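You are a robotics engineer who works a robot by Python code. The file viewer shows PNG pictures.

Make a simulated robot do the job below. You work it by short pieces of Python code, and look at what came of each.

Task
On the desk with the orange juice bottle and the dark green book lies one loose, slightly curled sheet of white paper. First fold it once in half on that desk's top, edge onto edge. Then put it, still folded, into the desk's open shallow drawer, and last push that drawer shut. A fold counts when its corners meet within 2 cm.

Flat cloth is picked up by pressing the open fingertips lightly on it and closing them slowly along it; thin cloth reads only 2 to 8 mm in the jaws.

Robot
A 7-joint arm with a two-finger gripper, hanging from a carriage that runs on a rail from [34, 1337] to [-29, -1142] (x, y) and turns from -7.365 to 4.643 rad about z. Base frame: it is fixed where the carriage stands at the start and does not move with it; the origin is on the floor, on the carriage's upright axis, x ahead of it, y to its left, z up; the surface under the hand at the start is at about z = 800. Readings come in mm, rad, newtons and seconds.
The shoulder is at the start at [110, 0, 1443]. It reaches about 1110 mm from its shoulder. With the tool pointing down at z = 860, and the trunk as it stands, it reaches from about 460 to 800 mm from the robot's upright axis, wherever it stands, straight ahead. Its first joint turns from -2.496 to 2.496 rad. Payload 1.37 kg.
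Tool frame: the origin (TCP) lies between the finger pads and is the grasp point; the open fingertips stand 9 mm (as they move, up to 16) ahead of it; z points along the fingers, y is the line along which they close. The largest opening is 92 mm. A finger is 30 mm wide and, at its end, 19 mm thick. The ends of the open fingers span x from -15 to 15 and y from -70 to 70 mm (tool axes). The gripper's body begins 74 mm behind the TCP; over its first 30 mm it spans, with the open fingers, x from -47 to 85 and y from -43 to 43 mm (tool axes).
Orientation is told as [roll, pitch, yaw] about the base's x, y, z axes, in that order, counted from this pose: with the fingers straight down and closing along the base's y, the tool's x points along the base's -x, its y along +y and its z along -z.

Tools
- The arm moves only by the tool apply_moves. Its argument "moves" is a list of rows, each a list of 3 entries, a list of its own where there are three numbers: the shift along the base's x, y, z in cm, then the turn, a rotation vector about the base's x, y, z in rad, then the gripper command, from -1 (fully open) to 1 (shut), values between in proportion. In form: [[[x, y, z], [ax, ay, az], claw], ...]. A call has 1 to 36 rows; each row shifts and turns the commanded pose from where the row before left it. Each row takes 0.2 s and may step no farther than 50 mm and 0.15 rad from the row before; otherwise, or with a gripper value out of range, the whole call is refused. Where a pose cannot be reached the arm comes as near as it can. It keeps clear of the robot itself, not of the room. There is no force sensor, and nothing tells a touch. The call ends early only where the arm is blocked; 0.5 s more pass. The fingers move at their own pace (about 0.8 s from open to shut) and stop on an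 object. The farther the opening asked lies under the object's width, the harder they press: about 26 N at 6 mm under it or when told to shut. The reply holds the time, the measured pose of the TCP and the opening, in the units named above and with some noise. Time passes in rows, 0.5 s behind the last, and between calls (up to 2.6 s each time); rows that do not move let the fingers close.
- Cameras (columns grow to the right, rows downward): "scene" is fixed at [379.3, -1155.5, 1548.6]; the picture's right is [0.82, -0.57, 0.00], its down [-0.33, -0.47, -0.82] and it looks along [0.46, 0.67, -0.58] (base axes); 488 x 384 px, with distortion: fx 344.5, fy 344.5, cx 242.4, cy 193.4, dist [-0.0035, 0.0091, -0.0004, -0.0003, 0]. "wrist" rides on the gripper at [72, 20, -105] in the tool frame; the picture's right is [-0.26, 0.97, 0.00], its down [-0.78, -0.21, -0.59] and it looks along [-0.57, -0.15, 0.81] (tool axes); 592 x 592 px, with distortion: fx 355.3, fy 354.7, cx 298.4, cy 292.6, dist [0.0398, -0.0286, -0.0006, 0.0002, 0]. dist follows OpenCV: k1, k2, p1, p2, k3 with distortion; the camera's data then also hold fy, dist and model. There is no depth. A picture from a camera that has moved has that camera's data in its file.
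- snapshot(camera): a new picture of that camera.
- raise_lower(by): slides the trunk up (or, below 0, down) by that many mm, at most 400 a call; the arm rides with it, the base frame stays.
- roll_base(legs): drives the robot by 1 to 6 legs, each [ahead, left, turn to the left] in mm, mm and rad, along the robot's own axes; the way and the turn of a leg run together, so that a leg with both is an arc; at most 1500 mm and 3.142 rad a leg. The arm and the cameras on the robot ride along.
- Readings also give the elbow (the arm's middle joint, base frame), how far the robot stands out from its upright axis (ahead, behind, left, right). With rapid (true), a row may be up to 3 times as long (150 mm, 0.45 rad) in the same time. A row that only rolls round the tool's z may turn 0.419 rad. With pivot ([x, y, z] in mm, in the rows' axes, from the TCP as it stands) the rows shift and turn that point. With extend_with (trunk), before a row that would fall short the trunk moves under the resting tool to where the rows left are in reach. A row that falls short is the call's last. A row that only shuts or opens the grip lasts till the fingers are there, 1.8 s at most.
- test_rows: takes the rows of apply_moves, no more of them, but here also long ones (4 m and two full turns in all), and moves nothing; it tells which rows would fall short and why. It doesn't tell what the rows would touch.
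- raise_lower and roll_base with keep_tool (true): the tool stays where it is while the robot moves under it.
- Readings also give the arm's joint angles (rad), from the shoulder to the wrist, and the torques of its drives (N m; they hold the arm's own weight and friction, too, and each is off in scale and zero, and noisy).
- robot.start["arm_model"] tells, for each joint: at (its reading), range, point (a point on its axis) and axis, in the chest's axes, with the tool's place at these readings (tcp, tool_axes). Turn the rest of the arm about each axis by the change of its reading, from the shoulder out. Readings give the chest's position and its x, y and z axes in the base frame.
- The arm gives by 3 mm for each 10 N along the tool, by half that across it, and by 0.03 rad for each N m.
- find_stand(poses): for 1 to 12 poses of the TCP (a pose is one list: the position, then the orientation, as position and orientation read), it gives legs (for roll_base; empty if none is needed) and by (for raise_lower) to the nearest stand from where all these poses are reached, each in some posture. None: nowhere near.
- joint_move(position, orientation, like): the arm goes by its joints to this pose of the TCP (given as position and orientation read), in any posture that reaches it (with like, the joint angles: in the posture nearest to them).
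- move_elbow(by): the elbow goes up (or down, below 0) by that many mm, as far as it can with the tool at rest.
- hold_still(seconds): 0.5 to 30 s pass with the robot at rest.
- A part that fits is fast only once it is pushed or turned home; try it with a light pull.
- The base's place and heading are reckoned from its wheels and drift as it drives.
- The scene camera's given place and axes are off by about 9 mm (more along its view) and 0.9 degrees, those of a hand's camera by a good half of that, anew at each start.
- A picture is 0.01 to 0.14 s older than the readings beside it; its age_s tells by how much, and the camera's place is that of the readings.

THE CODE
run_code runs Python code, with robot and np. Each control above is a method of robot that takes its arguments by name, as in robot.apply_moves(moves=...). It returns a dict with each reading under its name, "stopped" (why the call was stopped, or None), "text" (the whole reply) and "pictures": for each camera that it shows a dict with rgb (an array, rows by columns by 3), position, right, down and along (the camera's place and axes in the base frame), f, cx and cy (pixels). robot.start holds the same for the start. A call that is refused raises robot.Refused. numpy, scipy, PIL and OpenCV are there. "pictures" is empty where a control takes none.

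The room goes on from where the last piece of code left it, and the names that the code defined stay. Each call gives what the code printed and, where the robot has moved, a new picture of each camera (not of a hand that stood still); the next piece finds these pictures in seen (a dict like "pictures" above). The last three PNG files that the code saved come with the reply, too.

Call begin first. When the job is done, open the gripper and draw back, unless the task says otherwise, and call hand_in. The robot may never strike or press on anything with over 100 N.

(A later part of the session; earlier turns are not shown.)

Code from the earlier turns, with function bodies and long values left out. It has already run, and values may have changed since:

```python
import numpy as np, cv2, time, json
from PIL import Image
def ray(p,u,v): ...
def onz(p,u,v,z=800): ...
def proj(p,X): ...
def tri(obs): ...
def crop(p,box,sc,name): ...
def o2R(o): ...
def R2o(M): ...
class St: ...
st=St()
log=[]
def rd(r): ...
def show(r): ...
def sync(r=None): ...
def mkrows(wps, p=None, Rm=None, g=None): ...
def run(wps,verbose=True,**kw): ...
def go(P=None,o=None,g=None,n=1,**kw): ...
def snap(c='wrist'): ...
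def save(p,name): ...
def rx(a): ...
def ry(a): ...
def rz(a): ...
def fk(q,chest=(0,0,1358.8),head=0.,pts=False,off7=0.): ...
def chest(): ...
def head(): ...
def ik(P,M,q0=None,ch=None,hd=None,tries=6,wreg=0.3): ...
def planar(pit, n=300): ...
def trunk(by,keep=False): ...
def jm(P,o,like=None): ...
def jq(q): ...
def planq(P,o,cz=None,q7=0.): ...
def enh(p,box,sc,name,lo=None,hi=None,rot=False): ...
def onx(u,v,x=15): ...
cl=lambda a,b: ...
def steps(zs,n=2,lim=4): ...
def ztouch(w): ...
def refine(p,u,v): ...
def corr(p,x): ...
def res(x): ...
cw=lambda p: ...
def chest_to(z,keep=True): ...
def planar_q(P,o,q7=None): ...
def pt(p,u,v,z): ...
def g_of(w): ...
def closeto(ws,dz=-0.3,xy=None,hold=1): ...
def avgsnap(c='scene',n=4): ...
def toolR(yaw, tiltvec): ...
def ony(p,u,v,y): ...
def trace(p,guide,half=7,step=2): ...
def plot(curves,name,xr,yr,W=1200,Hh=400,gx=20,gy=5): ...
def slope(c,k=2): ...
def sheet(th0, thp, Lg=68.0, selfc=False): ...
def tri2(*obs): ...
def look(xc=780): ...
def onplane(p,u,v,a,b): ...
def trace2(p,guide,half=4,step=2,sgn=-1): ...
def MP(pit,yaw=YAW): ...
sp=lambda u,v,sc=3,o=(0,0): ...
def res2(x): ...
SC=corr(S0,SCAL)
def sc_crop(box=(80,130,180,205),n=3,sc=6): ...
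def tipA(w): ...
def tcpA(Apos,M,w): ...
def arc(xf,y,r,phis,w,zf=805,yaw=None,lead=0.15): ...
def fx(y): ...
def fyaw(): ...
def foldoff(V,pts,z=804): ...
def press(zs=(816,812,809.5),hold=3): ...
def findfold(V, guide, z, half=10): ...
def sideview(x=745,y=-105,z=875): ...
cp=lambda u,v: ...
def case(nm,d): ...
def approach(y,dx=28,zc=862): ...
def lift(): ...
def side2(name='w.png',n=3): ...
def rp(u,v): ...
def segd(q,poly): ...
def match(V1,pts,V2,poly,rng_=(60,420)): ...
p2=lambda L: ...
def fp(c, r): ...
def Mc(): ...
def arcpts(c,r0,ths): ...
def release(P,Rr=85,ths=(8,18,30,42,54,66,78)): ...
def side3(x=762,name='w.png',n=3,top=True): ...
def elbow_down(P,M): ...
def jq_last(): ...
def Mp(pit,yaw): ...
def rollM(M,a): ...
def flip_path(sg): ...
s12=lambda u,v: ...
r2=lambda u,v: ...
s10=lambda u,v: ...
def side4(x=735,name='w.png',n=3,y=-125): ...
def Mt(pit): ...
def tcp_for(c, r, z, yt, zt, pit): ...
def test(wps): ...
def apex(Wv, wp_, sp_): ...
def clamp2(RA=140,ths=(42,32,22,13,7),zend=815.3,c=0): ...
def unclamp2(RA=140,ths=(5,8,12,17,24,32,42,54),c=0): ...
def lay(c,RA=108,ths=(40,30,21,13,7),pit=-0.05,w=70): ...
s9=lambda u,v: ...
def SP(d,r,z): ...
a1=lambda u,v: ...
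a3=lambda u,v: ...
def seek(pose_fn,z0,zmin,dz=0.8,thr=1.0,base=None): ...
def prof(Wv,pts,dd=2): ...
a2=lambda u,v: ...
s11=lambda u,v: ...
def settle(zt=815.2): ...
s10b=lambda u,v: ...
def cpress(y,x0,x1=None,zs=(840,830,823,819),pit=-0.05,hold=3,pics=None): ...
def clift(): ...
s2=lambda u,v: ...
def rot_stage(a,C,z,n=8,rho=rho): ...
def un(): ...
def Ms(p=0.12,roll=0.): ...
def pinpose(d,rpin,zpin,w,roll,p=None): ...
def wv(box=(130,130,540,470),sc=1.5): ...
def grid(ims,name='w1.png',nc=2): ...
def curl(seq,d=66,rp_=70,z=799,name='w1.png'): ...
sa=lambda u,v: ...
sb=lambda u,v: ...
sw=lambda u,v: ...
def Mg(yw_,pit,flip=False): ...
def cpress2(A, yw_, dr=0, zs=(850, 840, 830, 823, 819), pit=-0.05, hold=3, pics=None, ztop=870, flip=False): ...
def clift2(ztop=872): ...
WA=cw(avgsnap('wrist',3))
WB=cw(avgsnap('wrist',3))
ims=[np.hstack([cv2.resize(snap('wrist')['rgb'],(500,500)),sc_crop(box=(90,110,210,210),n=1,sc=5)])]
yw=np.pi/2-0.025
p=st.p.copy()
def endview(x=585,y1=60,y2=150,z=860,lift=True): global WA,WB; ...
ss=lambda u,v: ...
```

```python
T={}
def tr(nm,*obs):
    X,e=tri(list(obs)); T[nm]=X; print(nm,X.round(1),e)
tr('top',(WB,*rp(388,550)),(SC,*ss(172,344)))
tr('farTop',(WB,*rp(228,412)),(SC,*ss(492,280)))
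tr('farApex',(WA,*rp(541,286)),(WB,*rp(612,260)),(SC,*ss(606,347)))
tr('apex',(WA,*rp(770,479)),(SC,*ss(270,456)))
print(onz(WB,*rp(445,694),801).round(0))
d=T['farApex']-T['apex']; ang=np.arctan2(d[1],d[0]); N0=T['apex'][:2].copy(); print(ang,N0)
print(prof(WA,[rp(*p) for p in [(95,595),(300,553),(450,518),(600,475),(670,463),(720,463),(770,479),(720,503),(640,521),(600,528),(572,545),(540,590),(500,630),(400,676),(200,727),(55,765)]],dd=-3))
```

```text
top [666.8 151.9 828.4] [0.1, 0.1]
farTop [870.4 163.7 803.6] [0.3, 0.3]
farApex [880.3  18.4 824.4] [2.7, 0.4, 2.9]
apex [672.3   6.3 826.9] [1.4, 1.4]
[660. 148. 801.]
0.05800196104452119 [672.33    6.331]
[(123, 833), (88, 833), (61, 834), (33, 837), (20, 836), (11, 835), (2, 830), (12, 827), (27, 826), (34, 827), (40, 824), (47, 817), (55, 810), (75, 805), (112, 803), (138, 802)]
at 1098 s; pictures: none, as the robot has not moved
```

```python
for i,r in enumerate(log[:332]):
    if i>=225:
        M=o2R(r['orientation']); print(i,round(r['time']),np.round(r['position']).astype(int),'z',M[:,2].round(2),'y',M[:,1].round(1),round(r['width'],1),round(r['chest position'][2]),round(r['joint angles'][6],1))
```

```text
0. -0. -1.] y [-1. -0. -0.] 91.6 1410 -1.8
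227 460 [ 746 -104  876] z [-0.    0.43 -0.9 ] y [-1.   0.1  0.1] 91.6 1408 -1.9
228 462 [ 734 -105  936] z [ 0. -0. -1.] y [-1.  0. -0.] 91.6 1408 -1.9
229 465 [700  82 962] z [ 0.24  0.   -0.97] y [-0.1  1.  -0. ] 91.6 1382 0.5
230 467 [739  80 902] z [ 0.68  0.   -0.74] y [-0.1  1.  -0. ] 91.6 1389 0.6
231 470 [716  82 903] z [-0. -0. -1.] y [-0.1  1.  -0. ] 51.1 1406 0.1
232 471 [715  80 852] z [-0. -0. -1.] y [-0.1  1.  -0. ] 51.1 1409 0.1
233 472 [715  80 837] z [-0. -0. -1.] y [-0.1  1.  -0. ] 51.1 1409 0.0
234 474 [716  79 829] z [-0. -0. -1.] y [-0.1  1.  -0. ] 55.8 1409 0.0
235 476 [716  79 826] z [-0.01 -0.   -1.  ] y [-0.1  1.   0. ] 49.0 1409 0.0
236 477 [715  79 824] z [-0.01 -0.   -1.  ] y [-0.1  1.   0. ] 49.0 1409 0.0
237 478 [716  79 821] z [-0.01 -0.   -1.  ] y [-0.1  1.   0. ] 49.0 1409 0.0
238 479 [717  79 821] z [-0.01 -0.   -1.  ] y [-0.1  1.   0. ] 49.0 1409 0.0
239 480 [717  81 819] z [-0. -0. -1.] y [-0.1  1.  -0. ] 49.0 1409 0.0
240 481 [716  79 817] z [-0. -0. -1.] y [-0.1  1.  -0. ] 49.0 1409 0.0
241 482 [717  80 817] z [-0. -0. -1.] y [-0.1  1.  -0. ] 49.5 1409 0.0
242 482 [717  80 817] z [-0. -0. -1.] y [-0.1  1.  -0. ] 49.6 1409 0.0
243 495 [716  80 861] z [-0. -0. -1.] y [-0.1  1.  -0. ] 50.8 1410 0.1
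244 499 [726  84 817] z [-0.  0. -1.] y [-0.1  1.   0. ] 49.7 1410 -0.1
245 502 [727  84 870] z [-0.   -0.01 -1.  ] y [-0.1  1.  -0. ] 50.9 1410 0.0
246 505 [735  83 817] z [-0. -0. -1.] y [-0.1  1.  -0. ] 47.1 1410 -0.1
247 508 [734  82 870] z [-0.01 -0.   -1.  ] y [-0.1  1.  -0. ] 50.2 1408 -0.0
248 511 [747  85 817] z [-0.01 -0.   -1.  ] y [-0.1  1.  -0. ] 50.2 1408 -0.1
249 514 [747  85 870] z [-0.01 -0.   -1.  ] y [-0.1  1.  -0. ] 50.2 1408 -0.1
250 518 [662  81 902] z [-0.01 -0.   -1.  ] y [-0.1  1.  -0. ] 50.2 1412 0.3
251 520 [ 666 -111  937] z [-0.  0. -1.] y [-0.1  1.   0. ] 91.8 1402 -0.0
252 523 [ 737 -125  938] z [ 0. -0. -1.] y [-1.  0. -0.] 91.8 1410 -1.8
253 524 [ 744 -112  877] z [ 0.    0.43 -0.9 ] y [-1.   0.1  0.1] 91.8 1413 -2.0
254 526 [ 702 -130  902] z [ 0.01 -0.01 -1.  ] y [-1.  0. -0.] 91.8 1410 -1.7
255 527 [ 702 -130  902] z [ 0.   -0.01 -1.  ] y [-1.  0. -0.] 91.8 1410 -1.7
256 528 [ 702 -130  902] z [ 0.   -0.01 -1.  ] y [-1.  0. -0.] 80.0 1410 -1.7
257 529 [ 702 -130  903] z [ 0.   -0.01 -1.  ] y [-1.  0. -0.] 70.4 1410 -1.7
258 530 [ 702 -130  902] z [ 0.   -0.01 -1.  ] y [-1.  0. -0.] 58.6 1410 -1.7
259 532 [680 -59 929] z [ 0.08  0.   -1.  ] y [-1.  -0.1 -0.1] 70.5 1410 -1.5
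260 534 [689  72 916] z [ 0.07 -0.   -1.  ] y [-1.  -0.1 -0.1] 70.5 1424 -1.3
261 538 [762  78 831] z [ 0.07  0.   -1.  ] y [-1.  -0.1 -0.1] 70.5 1424 -1.7
262 539 [763  77 824] z [ 0.07  0.   -1.  ] y [-1.  -0.1 -0.1] 70.5 1424 -1.7
263 540 [763  78 822] z [ 0.08  0.   -1.  ] y [-1.  -0.1 -0.1] 70.5 1424 -1.7
264 541 [762  78 820] z [ 0.08  0.   -1.  ] y [-1.  -0.1 -0.1] 70.5 1424 -1.7
265 541 [763  78 818] z [ 0.08  0.   -1.  ] y [-1.  -0.1 -0.1] 70.5 1424 -1.7
266 545 [771  80 821] z [ 0.07  0.   -1.  ] y [-1.  -0.1 -0.1] 70.5 1424 -1.7
267 548 [766  79 820] z [ 0.08  0.   -1.  ] y [-1.  -0.1 -0.1] 62.0 1425 -1.7
268 551 [778  79 837] z [ 0.08  0.   -1.  ] y [-1.  -0.1 -0.1] 62.0 1420 -1.7
269 553 [778  80 821] z [ 0.08  0.   -1.  ] y [-1.  -0.1 -0.1] 62.0 1420 -1.7
270 557 [779  80 820] z [ 0.07  0.   -1.  ] y [-1.  -0.1 -0.1] 62.3 1420 -1.7
271 563 [710  73 907] z [ 0.07  0.   -1.  ] y [-1.  -0.1 -0.1] 61.9 1418 -1.4
272 564 [710  71 928] z [ 0.07  0.   -1.  ] y [-1.  -0.1 -0.1] 61.9 1413 -1.4
273 566 [ 735 -111  932] z [-0. -0. -1.] y [-1.  0.  0.] 92.0 1412 -1.8
274 568 [ 760 -111  879] z [ 0.    0.41 -0.91] y [-1.   0.1  0.1] 92.0 1410 -1.9
275 570 [ 735 -113  937] z [ 0.  0. -1.] y [-1.  0.  0.] 92.0 1413 -1.6
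276 576 [741  76 946] z [ 0.25  0.   -0.97] y [-0.1  1.  -0. ] 92.0 1442 0.2
277 577 [702  79 990] z [ 0.24  0.   -0.97] y [-0.1  1.  -0. ] 92.0 1542 0.2
278 591 [842  78 815] z [ 0.39  0.03 -0.92] y [-0.1  1.  -0. ] 92.0 1406 -0.1
279 593 [827  78 815] z [ 0.39  0.04 -0.92] y [-0.1  1.  -0. ] 92.0 1404 -0.1
280 598 [726  66 815] z [ 0.39 -0.01 -0.92] y [ 0.  1. -0.] 92.0 1404 0.5
281 604 [680  67 930] z [ 0.39 -0.01 -0.92] y [ 0.  1. -0.] 92.0 1405 0.7
282 605 [640  65 959] z [ 0.25 -0.01 -0.97] y [ 0.  1. -0.] 92.0 1404 0.7
283 608 [ 651 -118  935] z [ 0.  0. -1.] y [-1.  0.  0.] 92.0 1396 -1.4
284 610 [ 654 -119  874] z [-0.    0.43 -0.9 ] y [-1.   0.1  0.1] 92.0 1408 -1.6
285 612 [ 620 -110  930] z [ 0.01  0.   -1.  ] y [-1.  0. -0.] 92.0 1414 -1.3
286 614 [589  71 929] z [ 0.56 -0.   -0.83] y [-0.8  0.  -0.6] 92.0 1417 -0.6
287 617 [586  72 890] z [ 0.95 -0.   -0.32] y [-0.3  0.  -0.9] 92.0 1417 -0.1
288 618 [589  68 827] z [ 0.95 -0.   -0.31] y [-0.3  0.  -0.9] 92.0 1417 -0.0
289 623 [636  71 818] z [ 0.95 -0.   -0.32] y [-0.3  0.  -0.9] 28.5 1417 -0.0
290 626 [636  71 816] z [ 0.95 -0.   -0.32] y [-0.3  0.  -0.9] 15.6 1417 -0.0
291 629 [636  71 814] z [ 0.95 -0.   -0.32] y [-0.3  0.  -0.9] 5.3 1417 0.0
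292 634 [644  72 860] z [ 0.95 -0.   -0.32] y [-0.3  0.  -0.9] 4.4 1417 -0.1
293 639 [714  71 949] z [ 0.95 -0.   -0.32] y [-0.3  0.  -0.9] 4.4 1417 -0.3
294 642 [714  69 983] z [ 0.95 -0.   -0.32] y [-0.3  0.  -0.9] 4.4 1417 -0.4
295 644 [714  71 986] z [ 0.95 -0.   -0.31] y [-0.2  0.7 -0.7] 4.4 1417 -0.1
296 647 [715  71 986] z [ 0.95 -0.   -0.32] y [0. 1. 0.] 4.4 1417 0.1
297 650 [715  71 986] z [ 0.95 -0.   -0.32] y [0.2 0.7 0.7] 4.4 1417 0.3
298 653 [714  69 984] z [ 0.95  0.   -0.32] y [ 0.3 -0.   0.9] 4.4 1418 0.7
299 656 [765  44 983] z [ 0.95 -0.   -0.32] y [ 0.3 -0.   0.9] 4.4 1418 0.7
300 659 [769  34 930] z [ 0.95  0.   -0.32] y [ 0.3 -0.   0.9] 4.4 1418 0.7
301 661 [770  28 889] z [ 0.95  0.   -0.32] y [ 0.3 -0.   0.9] 4.4 1418 0.7
302 664 [770  23 860] z [ 0.95  0.   -0.32] y [ 0.3 -0.   0.9] 4.4 1418 0.8
303 666 [770  18 834] z [ 0.95  0.   -0.32] y [ 0.3 -0.   0.9] 4.4 1418 0.8
304 668 [771  17 835] z [ 0.95 -0.   -0.32] y [ 0.3 -0.   0.9] 19.9 1418 0.8
305 670 [760 -10 838] z [ 0.95  0.   -0.32] y [ 0.3 -0.   0.9] 19.9 1418 0.8
306 672 [745 -41 842] z [ 0.95 -0.   -0.32] y [ 0.3 -0.   0.9] 19.9 1418 0.8
307 674 [776  14 840] z [ 0.95 -0.   -0.32] y [ 0.3 -0.   0.9] 19.9 1418 0.8
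308 676 [778  14 838] z [ 0.78  0.   -0.62] y [ 0.6 -0.   0.8] 18.8 1418 1.0
309 680 [788   5 863] z [ 0.78  0.   -0.62] y [ 0.6 -0.   0.8] 91.4 1418 1.0
310 681 [768 -30 863] z [ 0.79  0.   -0.62] y [ 0.6 -0.   0.8] 91.4 1418 0.9
311 685 [601 -42 930] z [ 0.78  0.   -0.62] y [ 0.6 -0.   0.8] 91.4 1418 0.7
312 687 [563  11 929] z [ 0.78  0.   -0.63] y [ 0.6 -0.   0.8] 91.4 1418 1.6
313 690 [570  94 898] z [ 0.77 -0.27 -0.58] y [0.3 0.9 0. ] 91.4 1417 1.3
314 693 [718 -18 960] z [ 0.17  0.35 -0.92] y [-0.9  0.5  0. ] 91.4 1418 -0.9
315 700 [830 112 827] z [ 0.18  0.34 -0.92] y [-0.9  0.5  0. ] 91.4 1355 -1.2
316 701 [831 113 814] z [ 0.18  0.34 -0.92] y [-0.9  0.5  0. ] 91.4 1355 -1.3
317 709 [816  81 815] z [ 0.39  0.   -0.92] y [0. 1. 0.] 91.4 1355 -0.1
318 717 [718  79 921] z [ 0.39 -0.   -0.92] y [0. 1. 0.] 91.4 1323 0.6
319 718 [679  72 945] z [ 0.39 -0.   -0.92] y [0. 1. 0.] 91.4 1323 0.7
320 720 [679  72 945] z [ 0.39  0.   -0.92] y [-0.  1.  0.] 91.4 1397 0.7
321 723 [ 689 -122  939] z [-0.01  0.01 -1.  ] y [-1. -0.  0.] 91.4 1397 -1.6
322 725 [ 732 -123  880] z [-0.    0.5  -0.87] y [-1.   0.1  0.1] 91.4 1401 -2.0
323 727 [ 700 -108  935] z [-0.  0. -1.] y [-1. -0.  0.] 91.4 1398 -2.0
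324 729 [711  77 926] z [-0. -0. -1.] y [-1. -0.  0.] 91.4 1399 -1.6
325 730 [717  78 903] z [-0.  0. -1.] y [-1. -0.  0.] 91.4 1399 -1.6
326 732 [716  79 905] z [-0.  0. -1.] y [-1. -0.  0.] 91.4 1336 -1.7
327 737 [760  75 819] z [-0.08 -0.   -1.  ] y [-1.  -0.   0.1] 91.4 1337 -1.6
328 739 [762  75 812] z [-0.02 -0.   -1.  ] y [-1. -0.  0.] 92.2 1338 -1.7
329 740 [762  75 812] z [-0.02 -0.   -1.  ] y [-1. -0.  0.] 92.2 1338 -1.7
330 741 [768  73 826] z [-0.02 -0.01 -1.  ] y [-1. -0.  0.] 79.9 1338 -1.7
331 743 [769  75 815] z [ 0.  0. -1.] y [-1. -0. -0.] 80.4 1338 -1.7
at 1098 s; pictures: none, as the robot has not moved
```

```python
fold=[np.array([672.,6.3]),np.array([880.,18.4])]; yw=fyaw()+np.pi/2
r=go([620,120,960],n=5,verbose=False)
r=go([*fp(0,100),930],Mp(-0.4,yw),n=16,verbose=False)
chest_to(1365)
r=run([([*fp(0,117),860],None,None,4),([*fp(0,117),840],None,None,3),([*fp(0,117),825],None,None,3),([*fp(0,117),818],None,None,3),([*fp(0,117),814.3],None,None,2)]); settle()
curyaw=[yw]; C0=fp(0,72); C1=np.array([772.,78.]); ims=[]
for f in (0.25,0.5):
    rot_stage(yw*(1-f),C0+(C1-C0)*f,814.0,rho=45); settle()
    ims.append(np.hstack([cv2.resize(snap('wrist')['rgb'],(500,500)),sc_crop(box=(90,110,210,210),n=1,sc=5)]))
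Image.fromarray(np.vstack(ims)).save('s.png')
```

```text
t 1104.5 pos [772.2, 112.9, 932.4] ori [-0.005, -0.4, 1.629] w 90.1 stop None
  q [-0.48, 0.368, 0.358, 0.161, 0.724, -0.625, -1.606] tau [0.06, 24.38, 3.88, 7.77, 0.68, -0.37, -0.23] elbow [547.9, 7.2, 1166.2] trunk [-286.0, 295.0]
t 1108.1 pos [772.4, 127.3, 817.0] ori [-0.005, -0.4, 1.629] w 90.1 stop None
  q [-0.335, 0.393, 0.206, 0.049, 0.555, -0.489, -1.758] tau [-0.61, 31.63, -0.34, -0.83, 0.52, 0.69, -0.18] elbow [562.7, 27.0, 1130.0] trunk [-286.0, 295.0]
settled [771.1, 128.7, 814.2] 812.5 28.38
1.22 [788.9, 124.5, 815.6] [0.003, -0.405, 1.218] [-0.98, 25.8, 2.81, 6.08, 0.47, -0.1, -0.15]
settled [788.9, 124.5, 815.6] 814.0 25.8
0.81 [804.9, 115.8, 816.3] [0.002, -0.4, 0.817] [-0.81, 24.87, 1.5, 6.19, 0.29, 0.37, -0.18]
settled [806.1, 114.9, 815.6] 812.9000000000001 25.85
at 1114 s; pictures: scene, wrist, s.png
```

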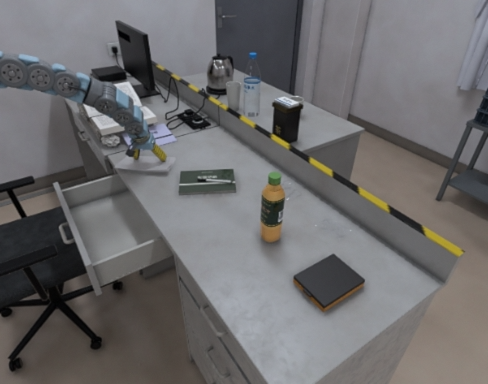

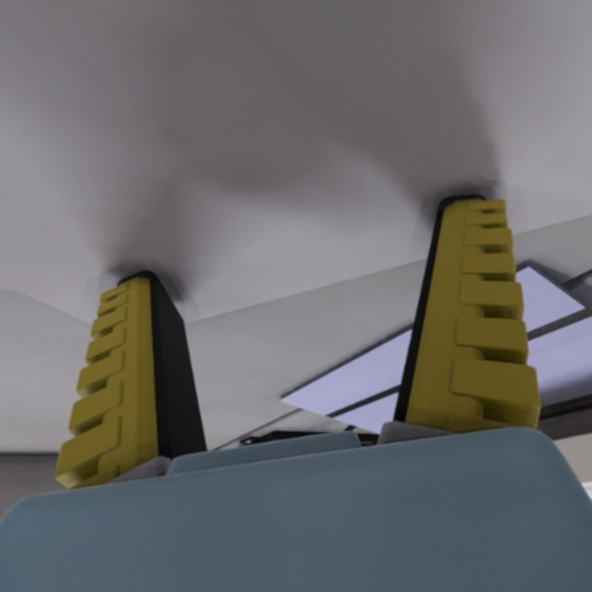

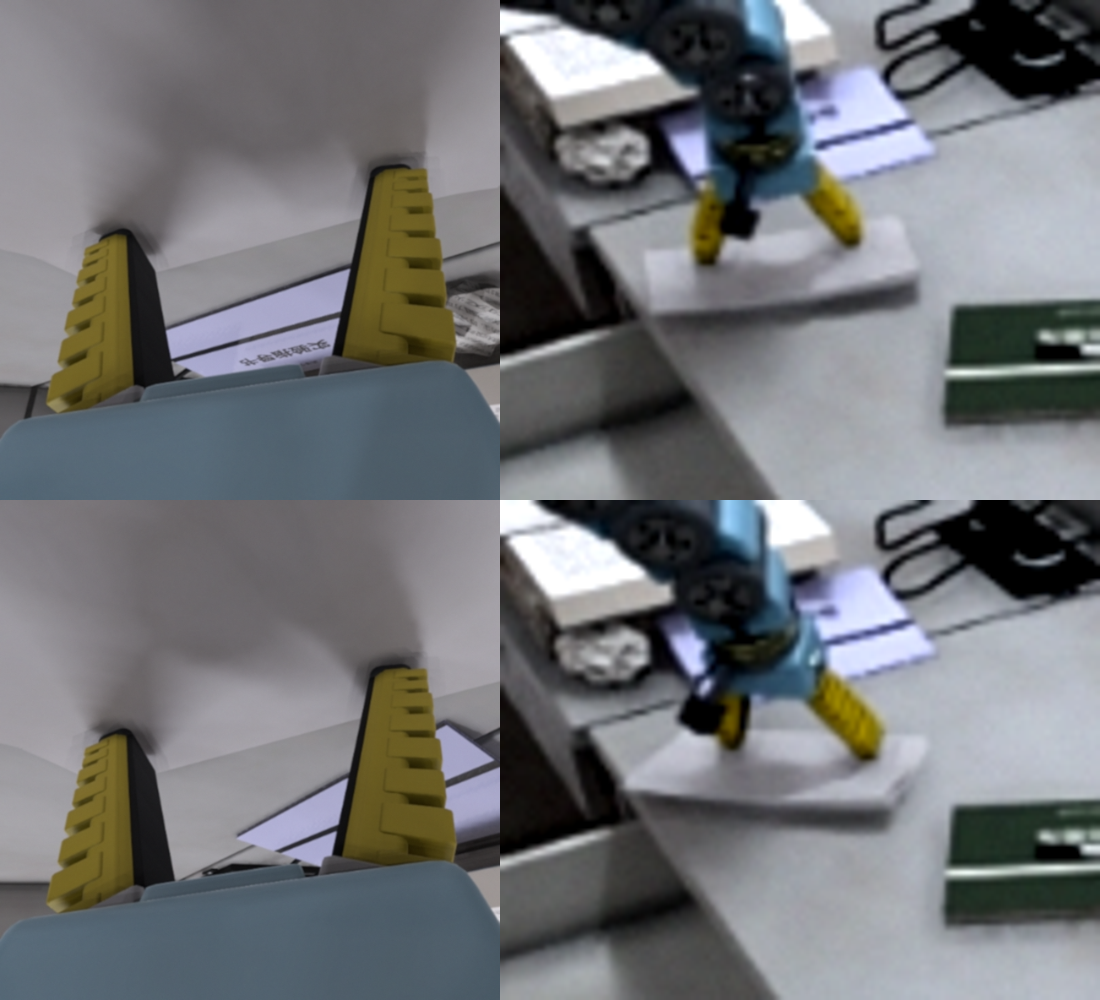

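```python
ims=[]
for a in (0.4,-0.025):
    rot_stage(a,C1,814.0,rho=45); settle()
ims.append(np.hstack([cv2.resize(snap('wrist')['rgb'],(500,500)),sc_crop(box=(90,110,210,210),n=1,sc=5)]))
rot_stage(-0.025,np.array([738.,72.]),814.0,rho=45,n=5); settle()
rot_stage(-0.025,np.array([701.,68.]),814.0,rho=45,n=5); settle()
ims.append(np.hstack([cv2.resize(snap('wrist')['rgb'],(500,500)),sc_crop(box=(90,110,210,210),n=1,sc=5)]))
Image.fromarray(np.vstack(ims)).save('s.png')
```

```text
0.4 [815.1, 96.4, 816.1] [-0.003, -0.403, 0.402] [-0.64, 24.07, -1.44, 6.92, 0.07, 0.23, -0.19]
settled [815.1, 96.4, 816.1] 814.0 24.07
-0.03 [818.8, 77.4, 815.3] [0.001, -0.398, -0.026] [-0.91, 22.7, 0.75, 6.31, -0.14, 0.79, -0.12]
settled [818.8, 77.4, 815.3] 814.0 22.7
-0.03 [785.3, 70.7, 818.3] [0.002, -0.4, -0.024] [-0.03, 19.65, -1.57, 5.03, 0.08, 0.73, -0.3]
settled [784.8, 69.4, 815.4] 811.5 18.61
-0.03 [747.0, 67.3, 816.9] [-0.009, -0.399, -0.023] [0.18, 15.98, -5.61, 3.52, -0.13, 0.73, -0.21]
settled [746.8, 66.9, 814.7] 812.3000000000001 16.93
at 1122 s; pictures: scene, wrist, s.png
```

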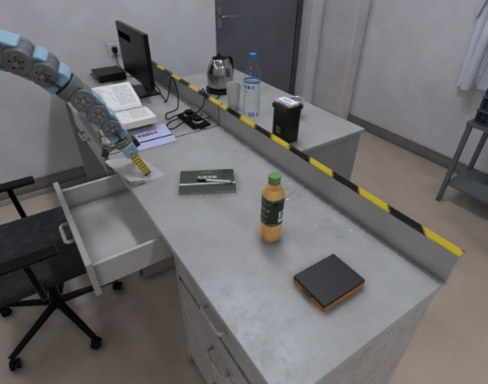

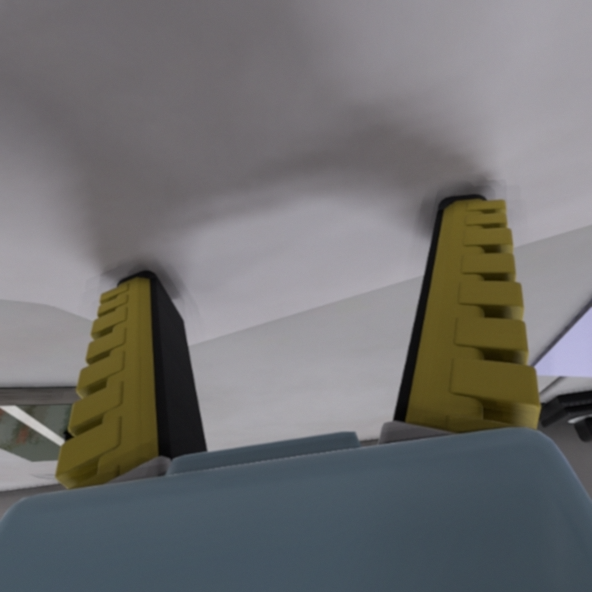

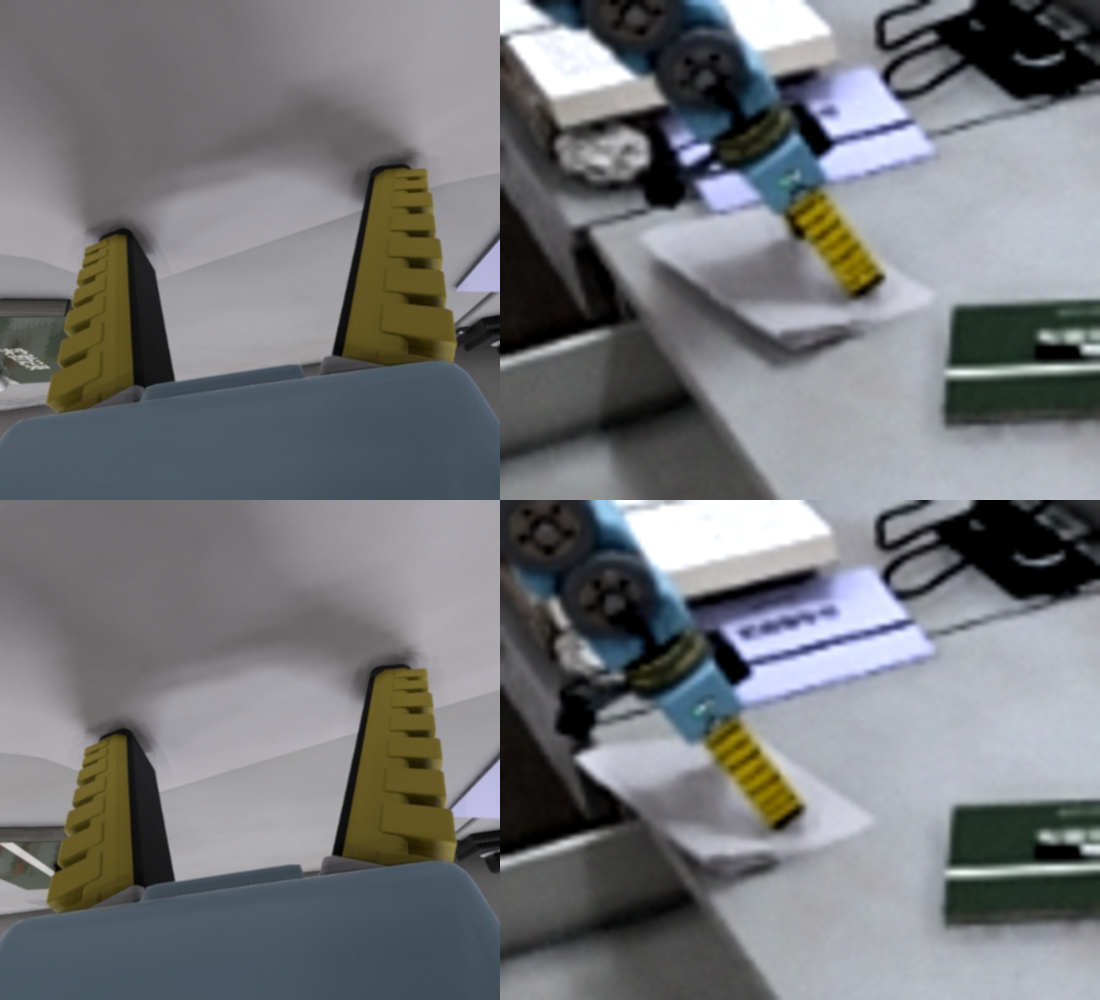

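```python
def unclamp3(yw_):
    p=st.p.copy(); n=np.array([np.cos(yw_),np.sin(yw_),0]); e=np.array([0,0,1.])
    return run([(p+5*e,None,None,3),(p-n+13*e,None,None,3),(p-3*n+25*e,None,None,3),(p-6*n+45*e,None,None,3),(p-12*n+90*e,None,None,4),(None,None,None,2)],verbose=False)
unclamp3(0)
r=go([670,70,980],Mp(0.0,0),n=6)
W=cw(avgsnap('wrist',2)); Image.fromarray(W['rgb']).resize((1184,1184),Image.BICUBIC).save('w.png')
Image.fromarray(sc_crop(box=(90,110,210,210),n=3,sc=7)).save('s.png')
```

```text
!! time: 1124.1
position: [747.7, 66.5, 838.1]
orientation: [-0.008, -0.397, -0.023]
width: 90.1
joint angles: [-0.833, 0.642, 0.639, -0.288, -0.855, -0.077, 0.344]
joint torques: [0.87, 16.6, -7.06, 3.14, -0.07, 0.61, -0.21]
elbow: [523.9, 59.5, 1258.1]
out of reach, approached as far as the arm can: row 9 (row 9: joint 2, 3, 4 at its end (1 is at the shoulder); short by 3.0 mm and 0.0 rad)
joints allow a turn about the tool's z of: [2.618, -3.316]
trunk travel left (down, up): [-286.0, 295.0]
robot x, y, heading: [4.7, -3.5, -0.001]
stands out: [767.0, 140.0, 221.0, 120.0]
chest position: [-0.3, -0.0, 1367.0]
chest axes: [[1.0, 0.0, 0.0], [0.0, 1.0, 0.0], [0.0, 0.0, 1.0]]
!! time: 1124.7
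position: [746.3, 66.6, 839.6]
orientation: [0.001, -0.387, -0.025]
width: 90.1
joint angles: [-0.812, 0.649, 0.635, -0.293, -0.89, -0.08, 0.365]
joint torques: [-0.12, 18.88, -7.48, 4.87, -0.07, 0.59, -0.15]
elbow: [526.8, 55.3, 1265.1]
out of reach, approached as far as the arm can: row 1 (row 1: joint 2, 3, 4 at its end (1 is at the shoulder); short by 24.0 mm and 0.052 rad)
joints allow a turn about the tool's z of: [2.618, -3.316]
trunk travel left (down, up): [-286.0, 295.0]
robot x, y, heading: [4.7, -3.5, -0.001]
stands out: [766.0, 140.0, 217.0, 120.0]
chest position: [-0.2, -0.1, 1367.0]
chest axes: [[1.0, 0.0, 0.0001], [0.0, 1.0, -0.0002], [-0.0001, 0.0002, 1.0]]
at 1125 s; pictures: scene, wrist, w.png, s.png
```

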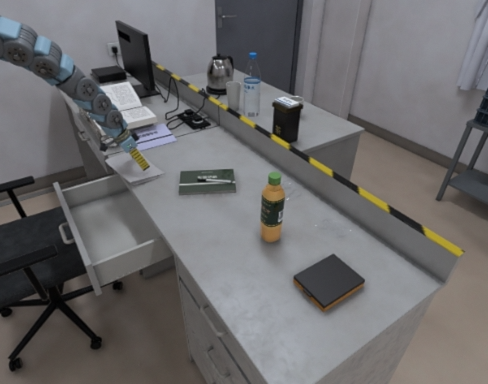

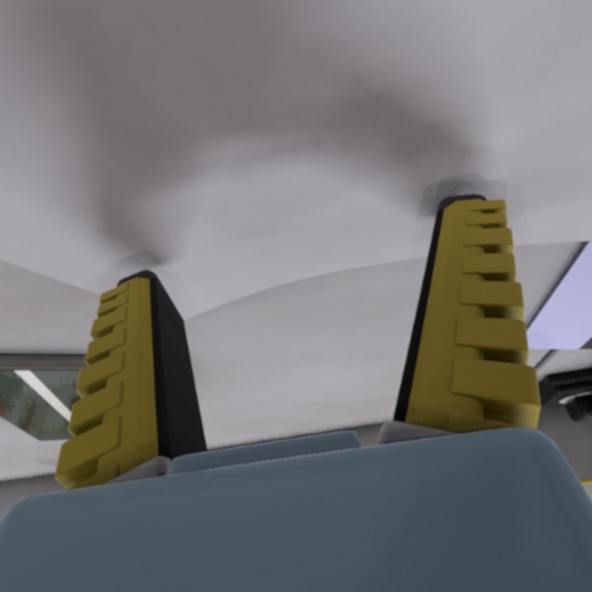

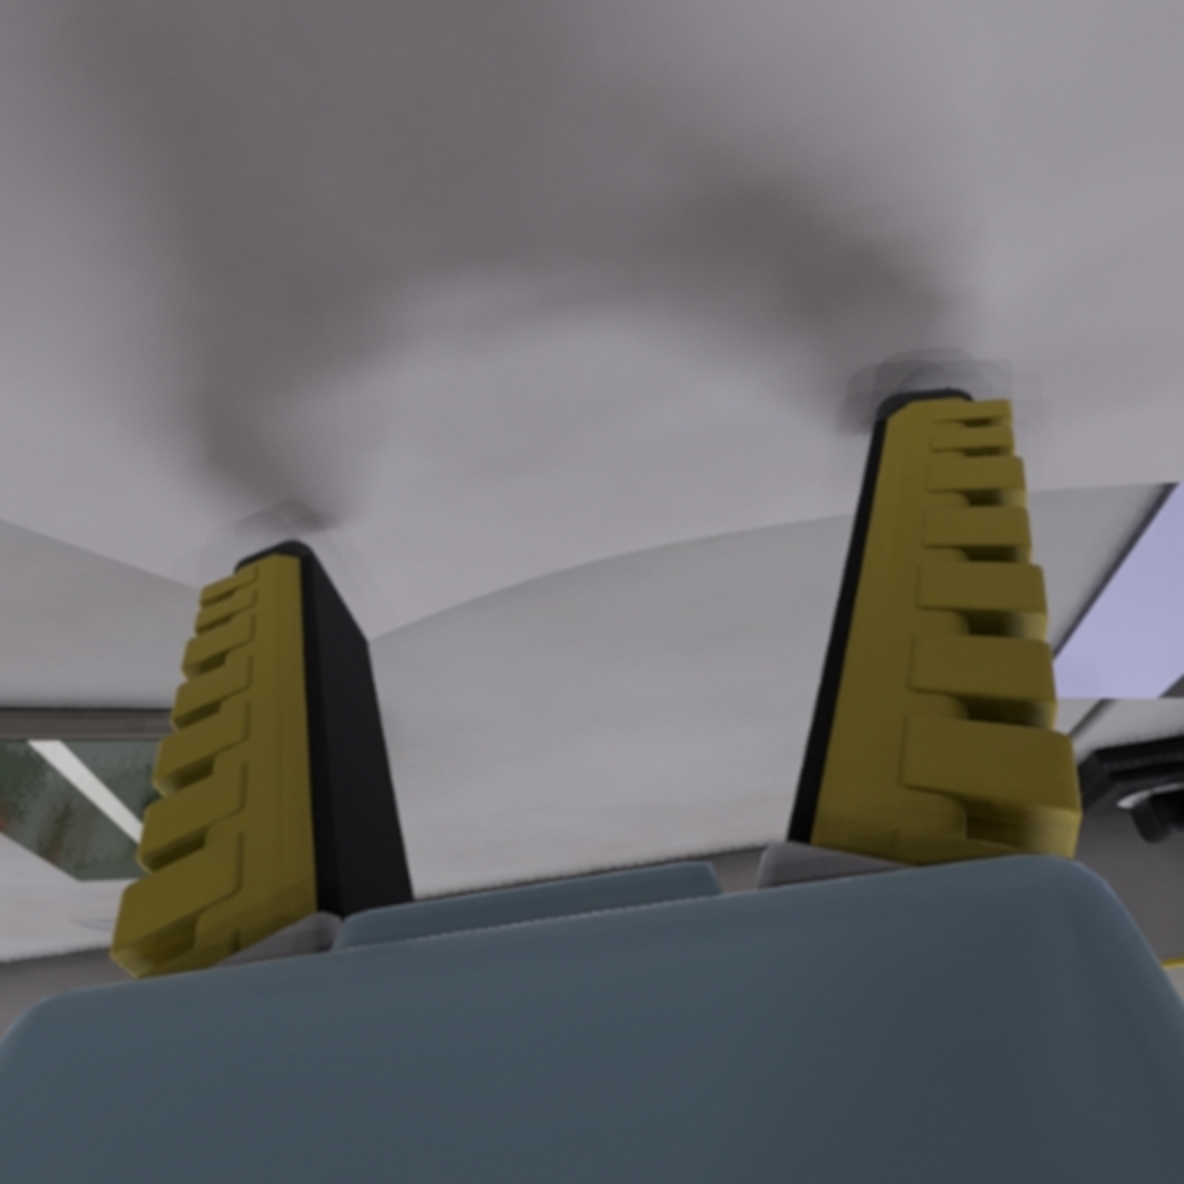

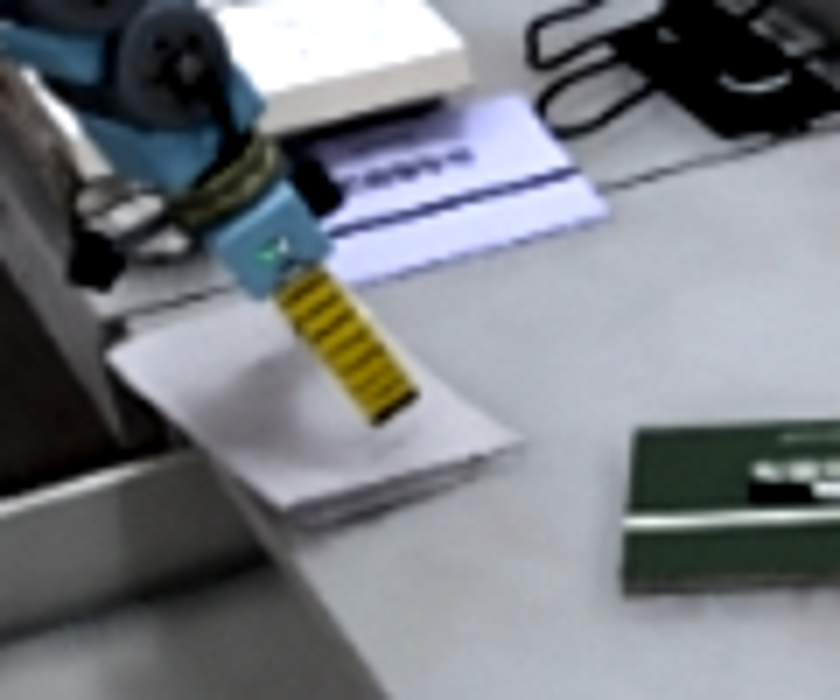

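```python
trunk(130)
def eld(P,M,q7=None):
    best=None
    for q7_ in ([q7] if q7 is not None else [-1.5,0.3,1.8]):
        for q0 in ([-0.5,0.2,0.4,0.3,0.6,-0.6,q7_],[0.5,0.2,-0.4,0.3,-0.6,-0.6,q7_]):
            q,e=ik(np.array(P,float),M,q0=q0,tries=1,wreg=0.02)
            if e<0.01 and q[3]>0.05:
                c=np.abs(q-np.array(log[-1]['joint angles'])).sum()
                if best is None or c<best[0]: best=(c,q)
    print(best[1].round(2)); return jm(P,M,best[1])
r=eld([690,70,1040],Mp(-0.2,0))
trunk(1420-chest()[2])
W=cw(avgsnap('wrist',2)); Image.fromarray(W['rgb']).resize((1184,1184),Image.BICUBIC).save('w.png')
Image.fromarray(sc_crop(box=(90,110,210,210),n=3,sc=7)).save('s.png')
```

```text
t 1126.8 pos [745.5, 67.0, 969.8] ori [0.003, -0.385, -0.025] w 90.1 stop None
  q [-0.813, 0.641, 0.625, -0.29, -0.794, -0.077, 0.298] tau [-1.11, 17.65, -7.13, 3.6, -0.15, 0.51, -0.21] elbow [529.6, 60.6, 1396.4] trunk [-416.0, 165.0]
[-0.66  0.16  0.61  0.37  1.06 -0.61  0.52]
t 1133.0 pos [690.3, 69.8, 1040.2] ori [0.0, -0.203, -0.002] w 90.1 stop None
  q [-0.552, 0.171, 0.536, 0.398, 0.965, -0.641, 0.524] tau [-1.03, 21.53, 7.7, 4.78, -0.39, 0.39, -0.27] elbow [450.4, -40.9, 1236.8] trunk [-416.0, 165.0]
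t 1134.5 pos [689.4, 69.6, 963.6] ori [-0.001, -0.199, -0.004] w 90.1 stop None
  q [-0.579, 0.168, 0.555, 0.389, 0.991, -0.632, 0.525] tau [-0.83, 20.4, 8.25, 4.45, -0.25, 0.19, -0.12] elbow [448.5, -43.9, 1163.7] trunk [-340.0, 241.0]
at 1134 s; pictures: scene, wrist, w.png, s.png
```

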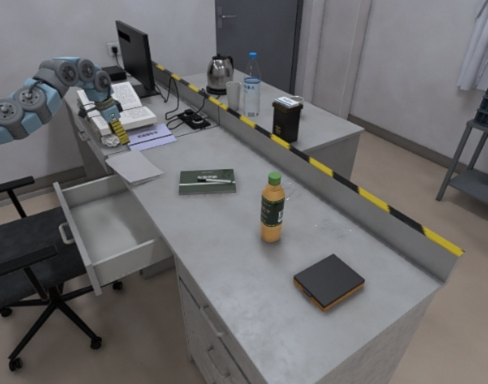

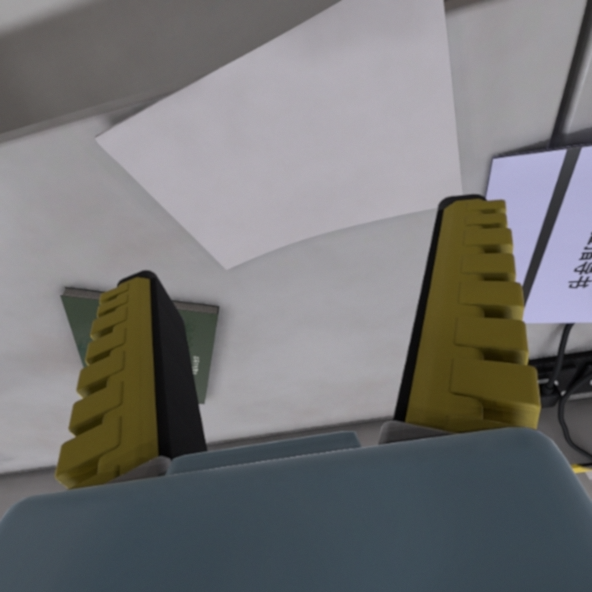

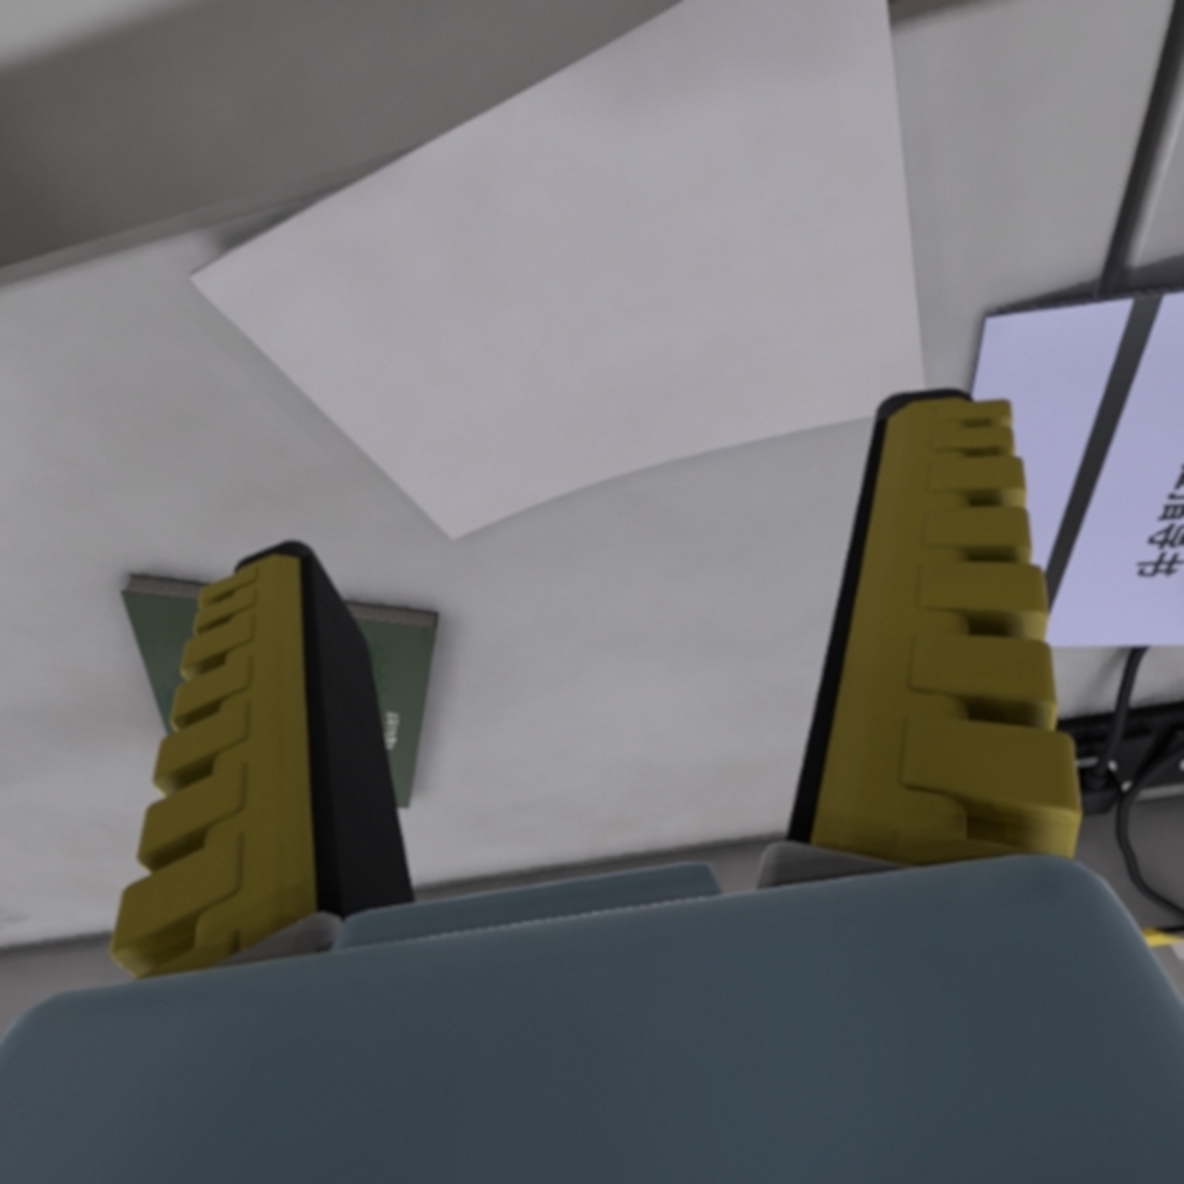

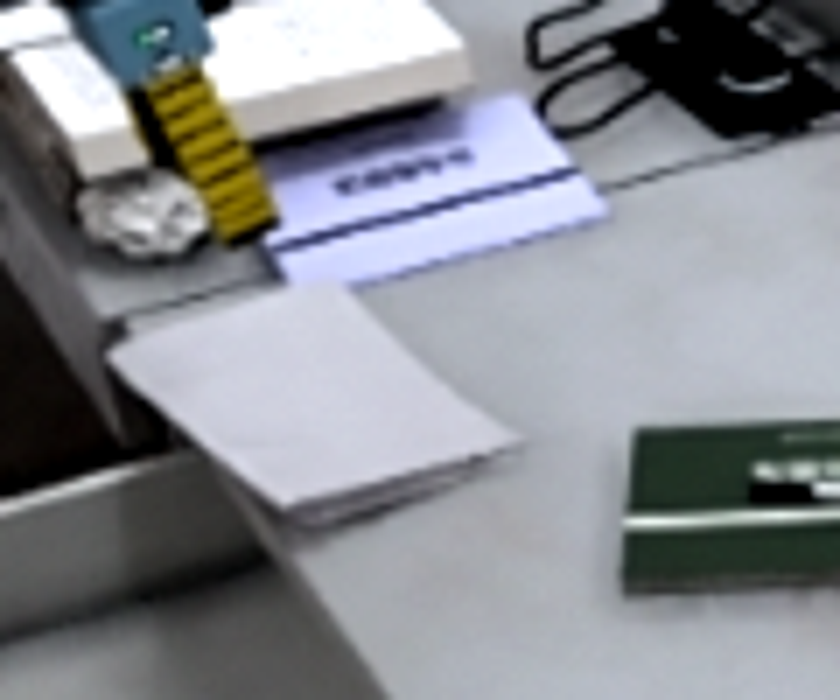

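```python
s2=lambda u,v:sp(u,v,2)
tr('apexS',(W,*s2(190,275)),(SC,*ss(284,508)))
tr('topS',(W,*s2(456,539)),(SC,*ss(524,440)))
r=go([615,70,965],n=5)
W2=cw(avgsnap('wrist',2)); Image.fromarray(W2['rgb']).resize((1184,1184),Image.BICUBIC).save('w.png')
```

```text
apexS [661.  -44.2 823.4] [0.5, 0.5]
topS [807.  -20.7 802.2] [0.0, 0.0]
t 1135.8 pos [615.1, 69.1, 965.0] ori [0.001, -0.204, -0.006] w 90.1 stop None
  q [-0.34, 0.127, 0.534, 0.511, 1.129, -0.663, 0.759] tau [-1.58, 18.91, 4.68, 5.07, -0.41, 0.43, -0.23] elbow [404.7, -85.3, 1155.3] trunk [-340.0, 241.0]
at 1136 s; pictures: scene, wrist, w.png
```

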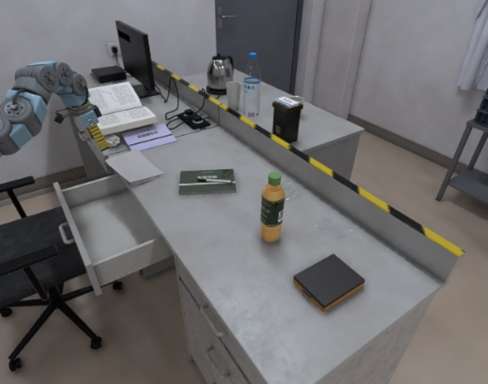

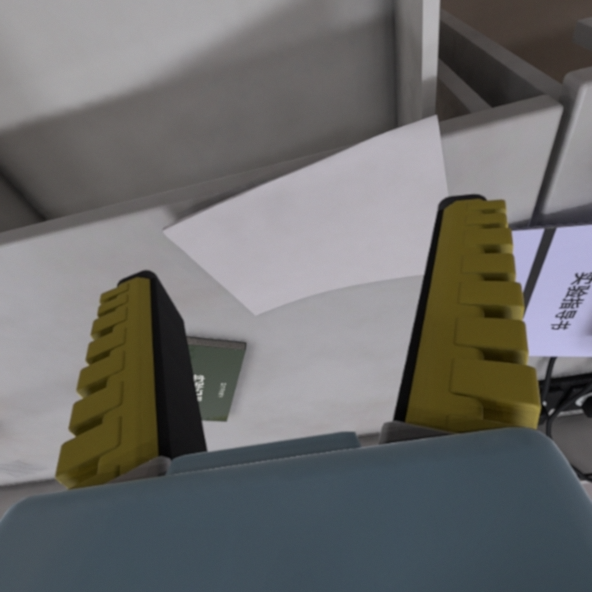

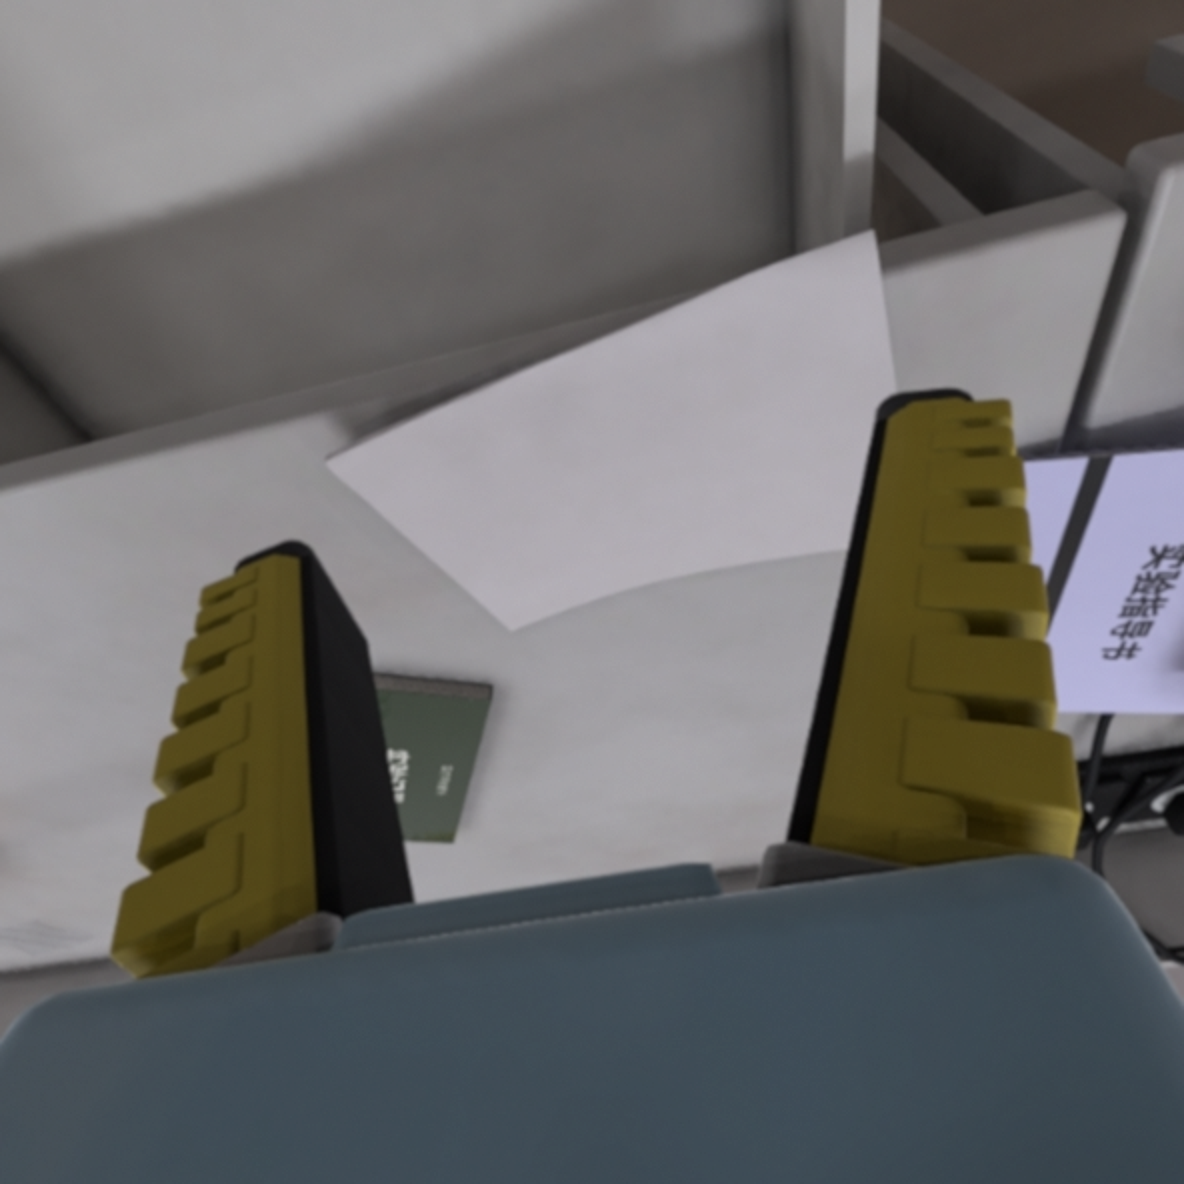

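```python
tr('apexN',(W2,*s2(874,230)),(SC,*ss(106,353)))
tr('apexS',(W2,*s2(327,461)),(W,*s2(190,275)),(SC,*ss(284,508)))
fold=[T['apexS'][:2],T['apexN'][:2]]; yw=fyaw()-np.pi/2; print(yw,fp(0,0),fp(0,72))
r=go([*fp(0,105),900],Mp(-0.4,yw),n=10,verbose=False)
r=run([([*fp(0,117),860],None,None,3),([*fp(0,117),840],None,None,3),([*fp(0,117),825],None,None,3),([*fp(0,117),818],None,None,3),([*fp(0,117),813.5],None,None,2)]); settle(814.6)
curyaw=[yw]
rot_stage(-0.04,np.array([629+72.,68.]),st.p[2],rho=45,n=8); settle(814.6)
ims=[np.hstack([cv2.resize(snap('wrist')['rgb'],(500,500)),sc_crop(box=(90,110,210,210),n=1,sc=5)])]
unclamp3(0)
r=go([615,70,965],Mp(-0.2,0),n=8)
W2=cw(avgsnap('wrist',2)); Image.fromarray(W2['rgb']).resize((1184,1184),Image.BICUBIC).save('w.png')
Image.fromarray(sc_crop(box=(90,110,210,210),n=3,sc=7)).save('s.png')
```

```text
apexN [631.9 161.  829.6] [0.5, 0.5]
apexS [662.  -43.6 824. ] [2.3, 0.7, 1.7]
0.14602006849009497 [646.936  58.681] [718.169  69.157]
t 1141.3 pos [763.8, 76.9, 815.3] ori [0.0, -0.401, 0.149] w 90.1 stop None
  q [-0.73, 0.175, 0.424, 0.22, 0.67, -0.398, 0.087] tau [0.22, 16.84, 10.92, 1.95, -0.16, 0.29, -0.26] elbow [447.4, 12.3, 1081.6] trunk [-340.0, 241.0]
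settled [763.8, 76.9, 815.3] 813.5 16.84
-0.04 [746.0, 66.7, 814.7] [0.002, -0.4, -0.038] [0.98, 4.33, 6.33, -5.62, 0.02, -3.43, -0.3]
settled [746.0, 66.7, 814.7] 813.5 4.33
t 1149.3 pos [615.5, 70.5, 965.8] ori [0.0, -0.207, -0.005] w 90.1 stop None
  q [-0.333, 0.129, 0.531, 0.515, 1.131, -0.668, 0.763] tau [-1.03, 17.54, 3.8, 5.17, -0.4, 0.18, -0.26] elbow [408.1, -84.8, 1154.7] trunk [-340.0, 241.0]
at 1149 s; pictures: scene, wrist, w.png, s.png
```

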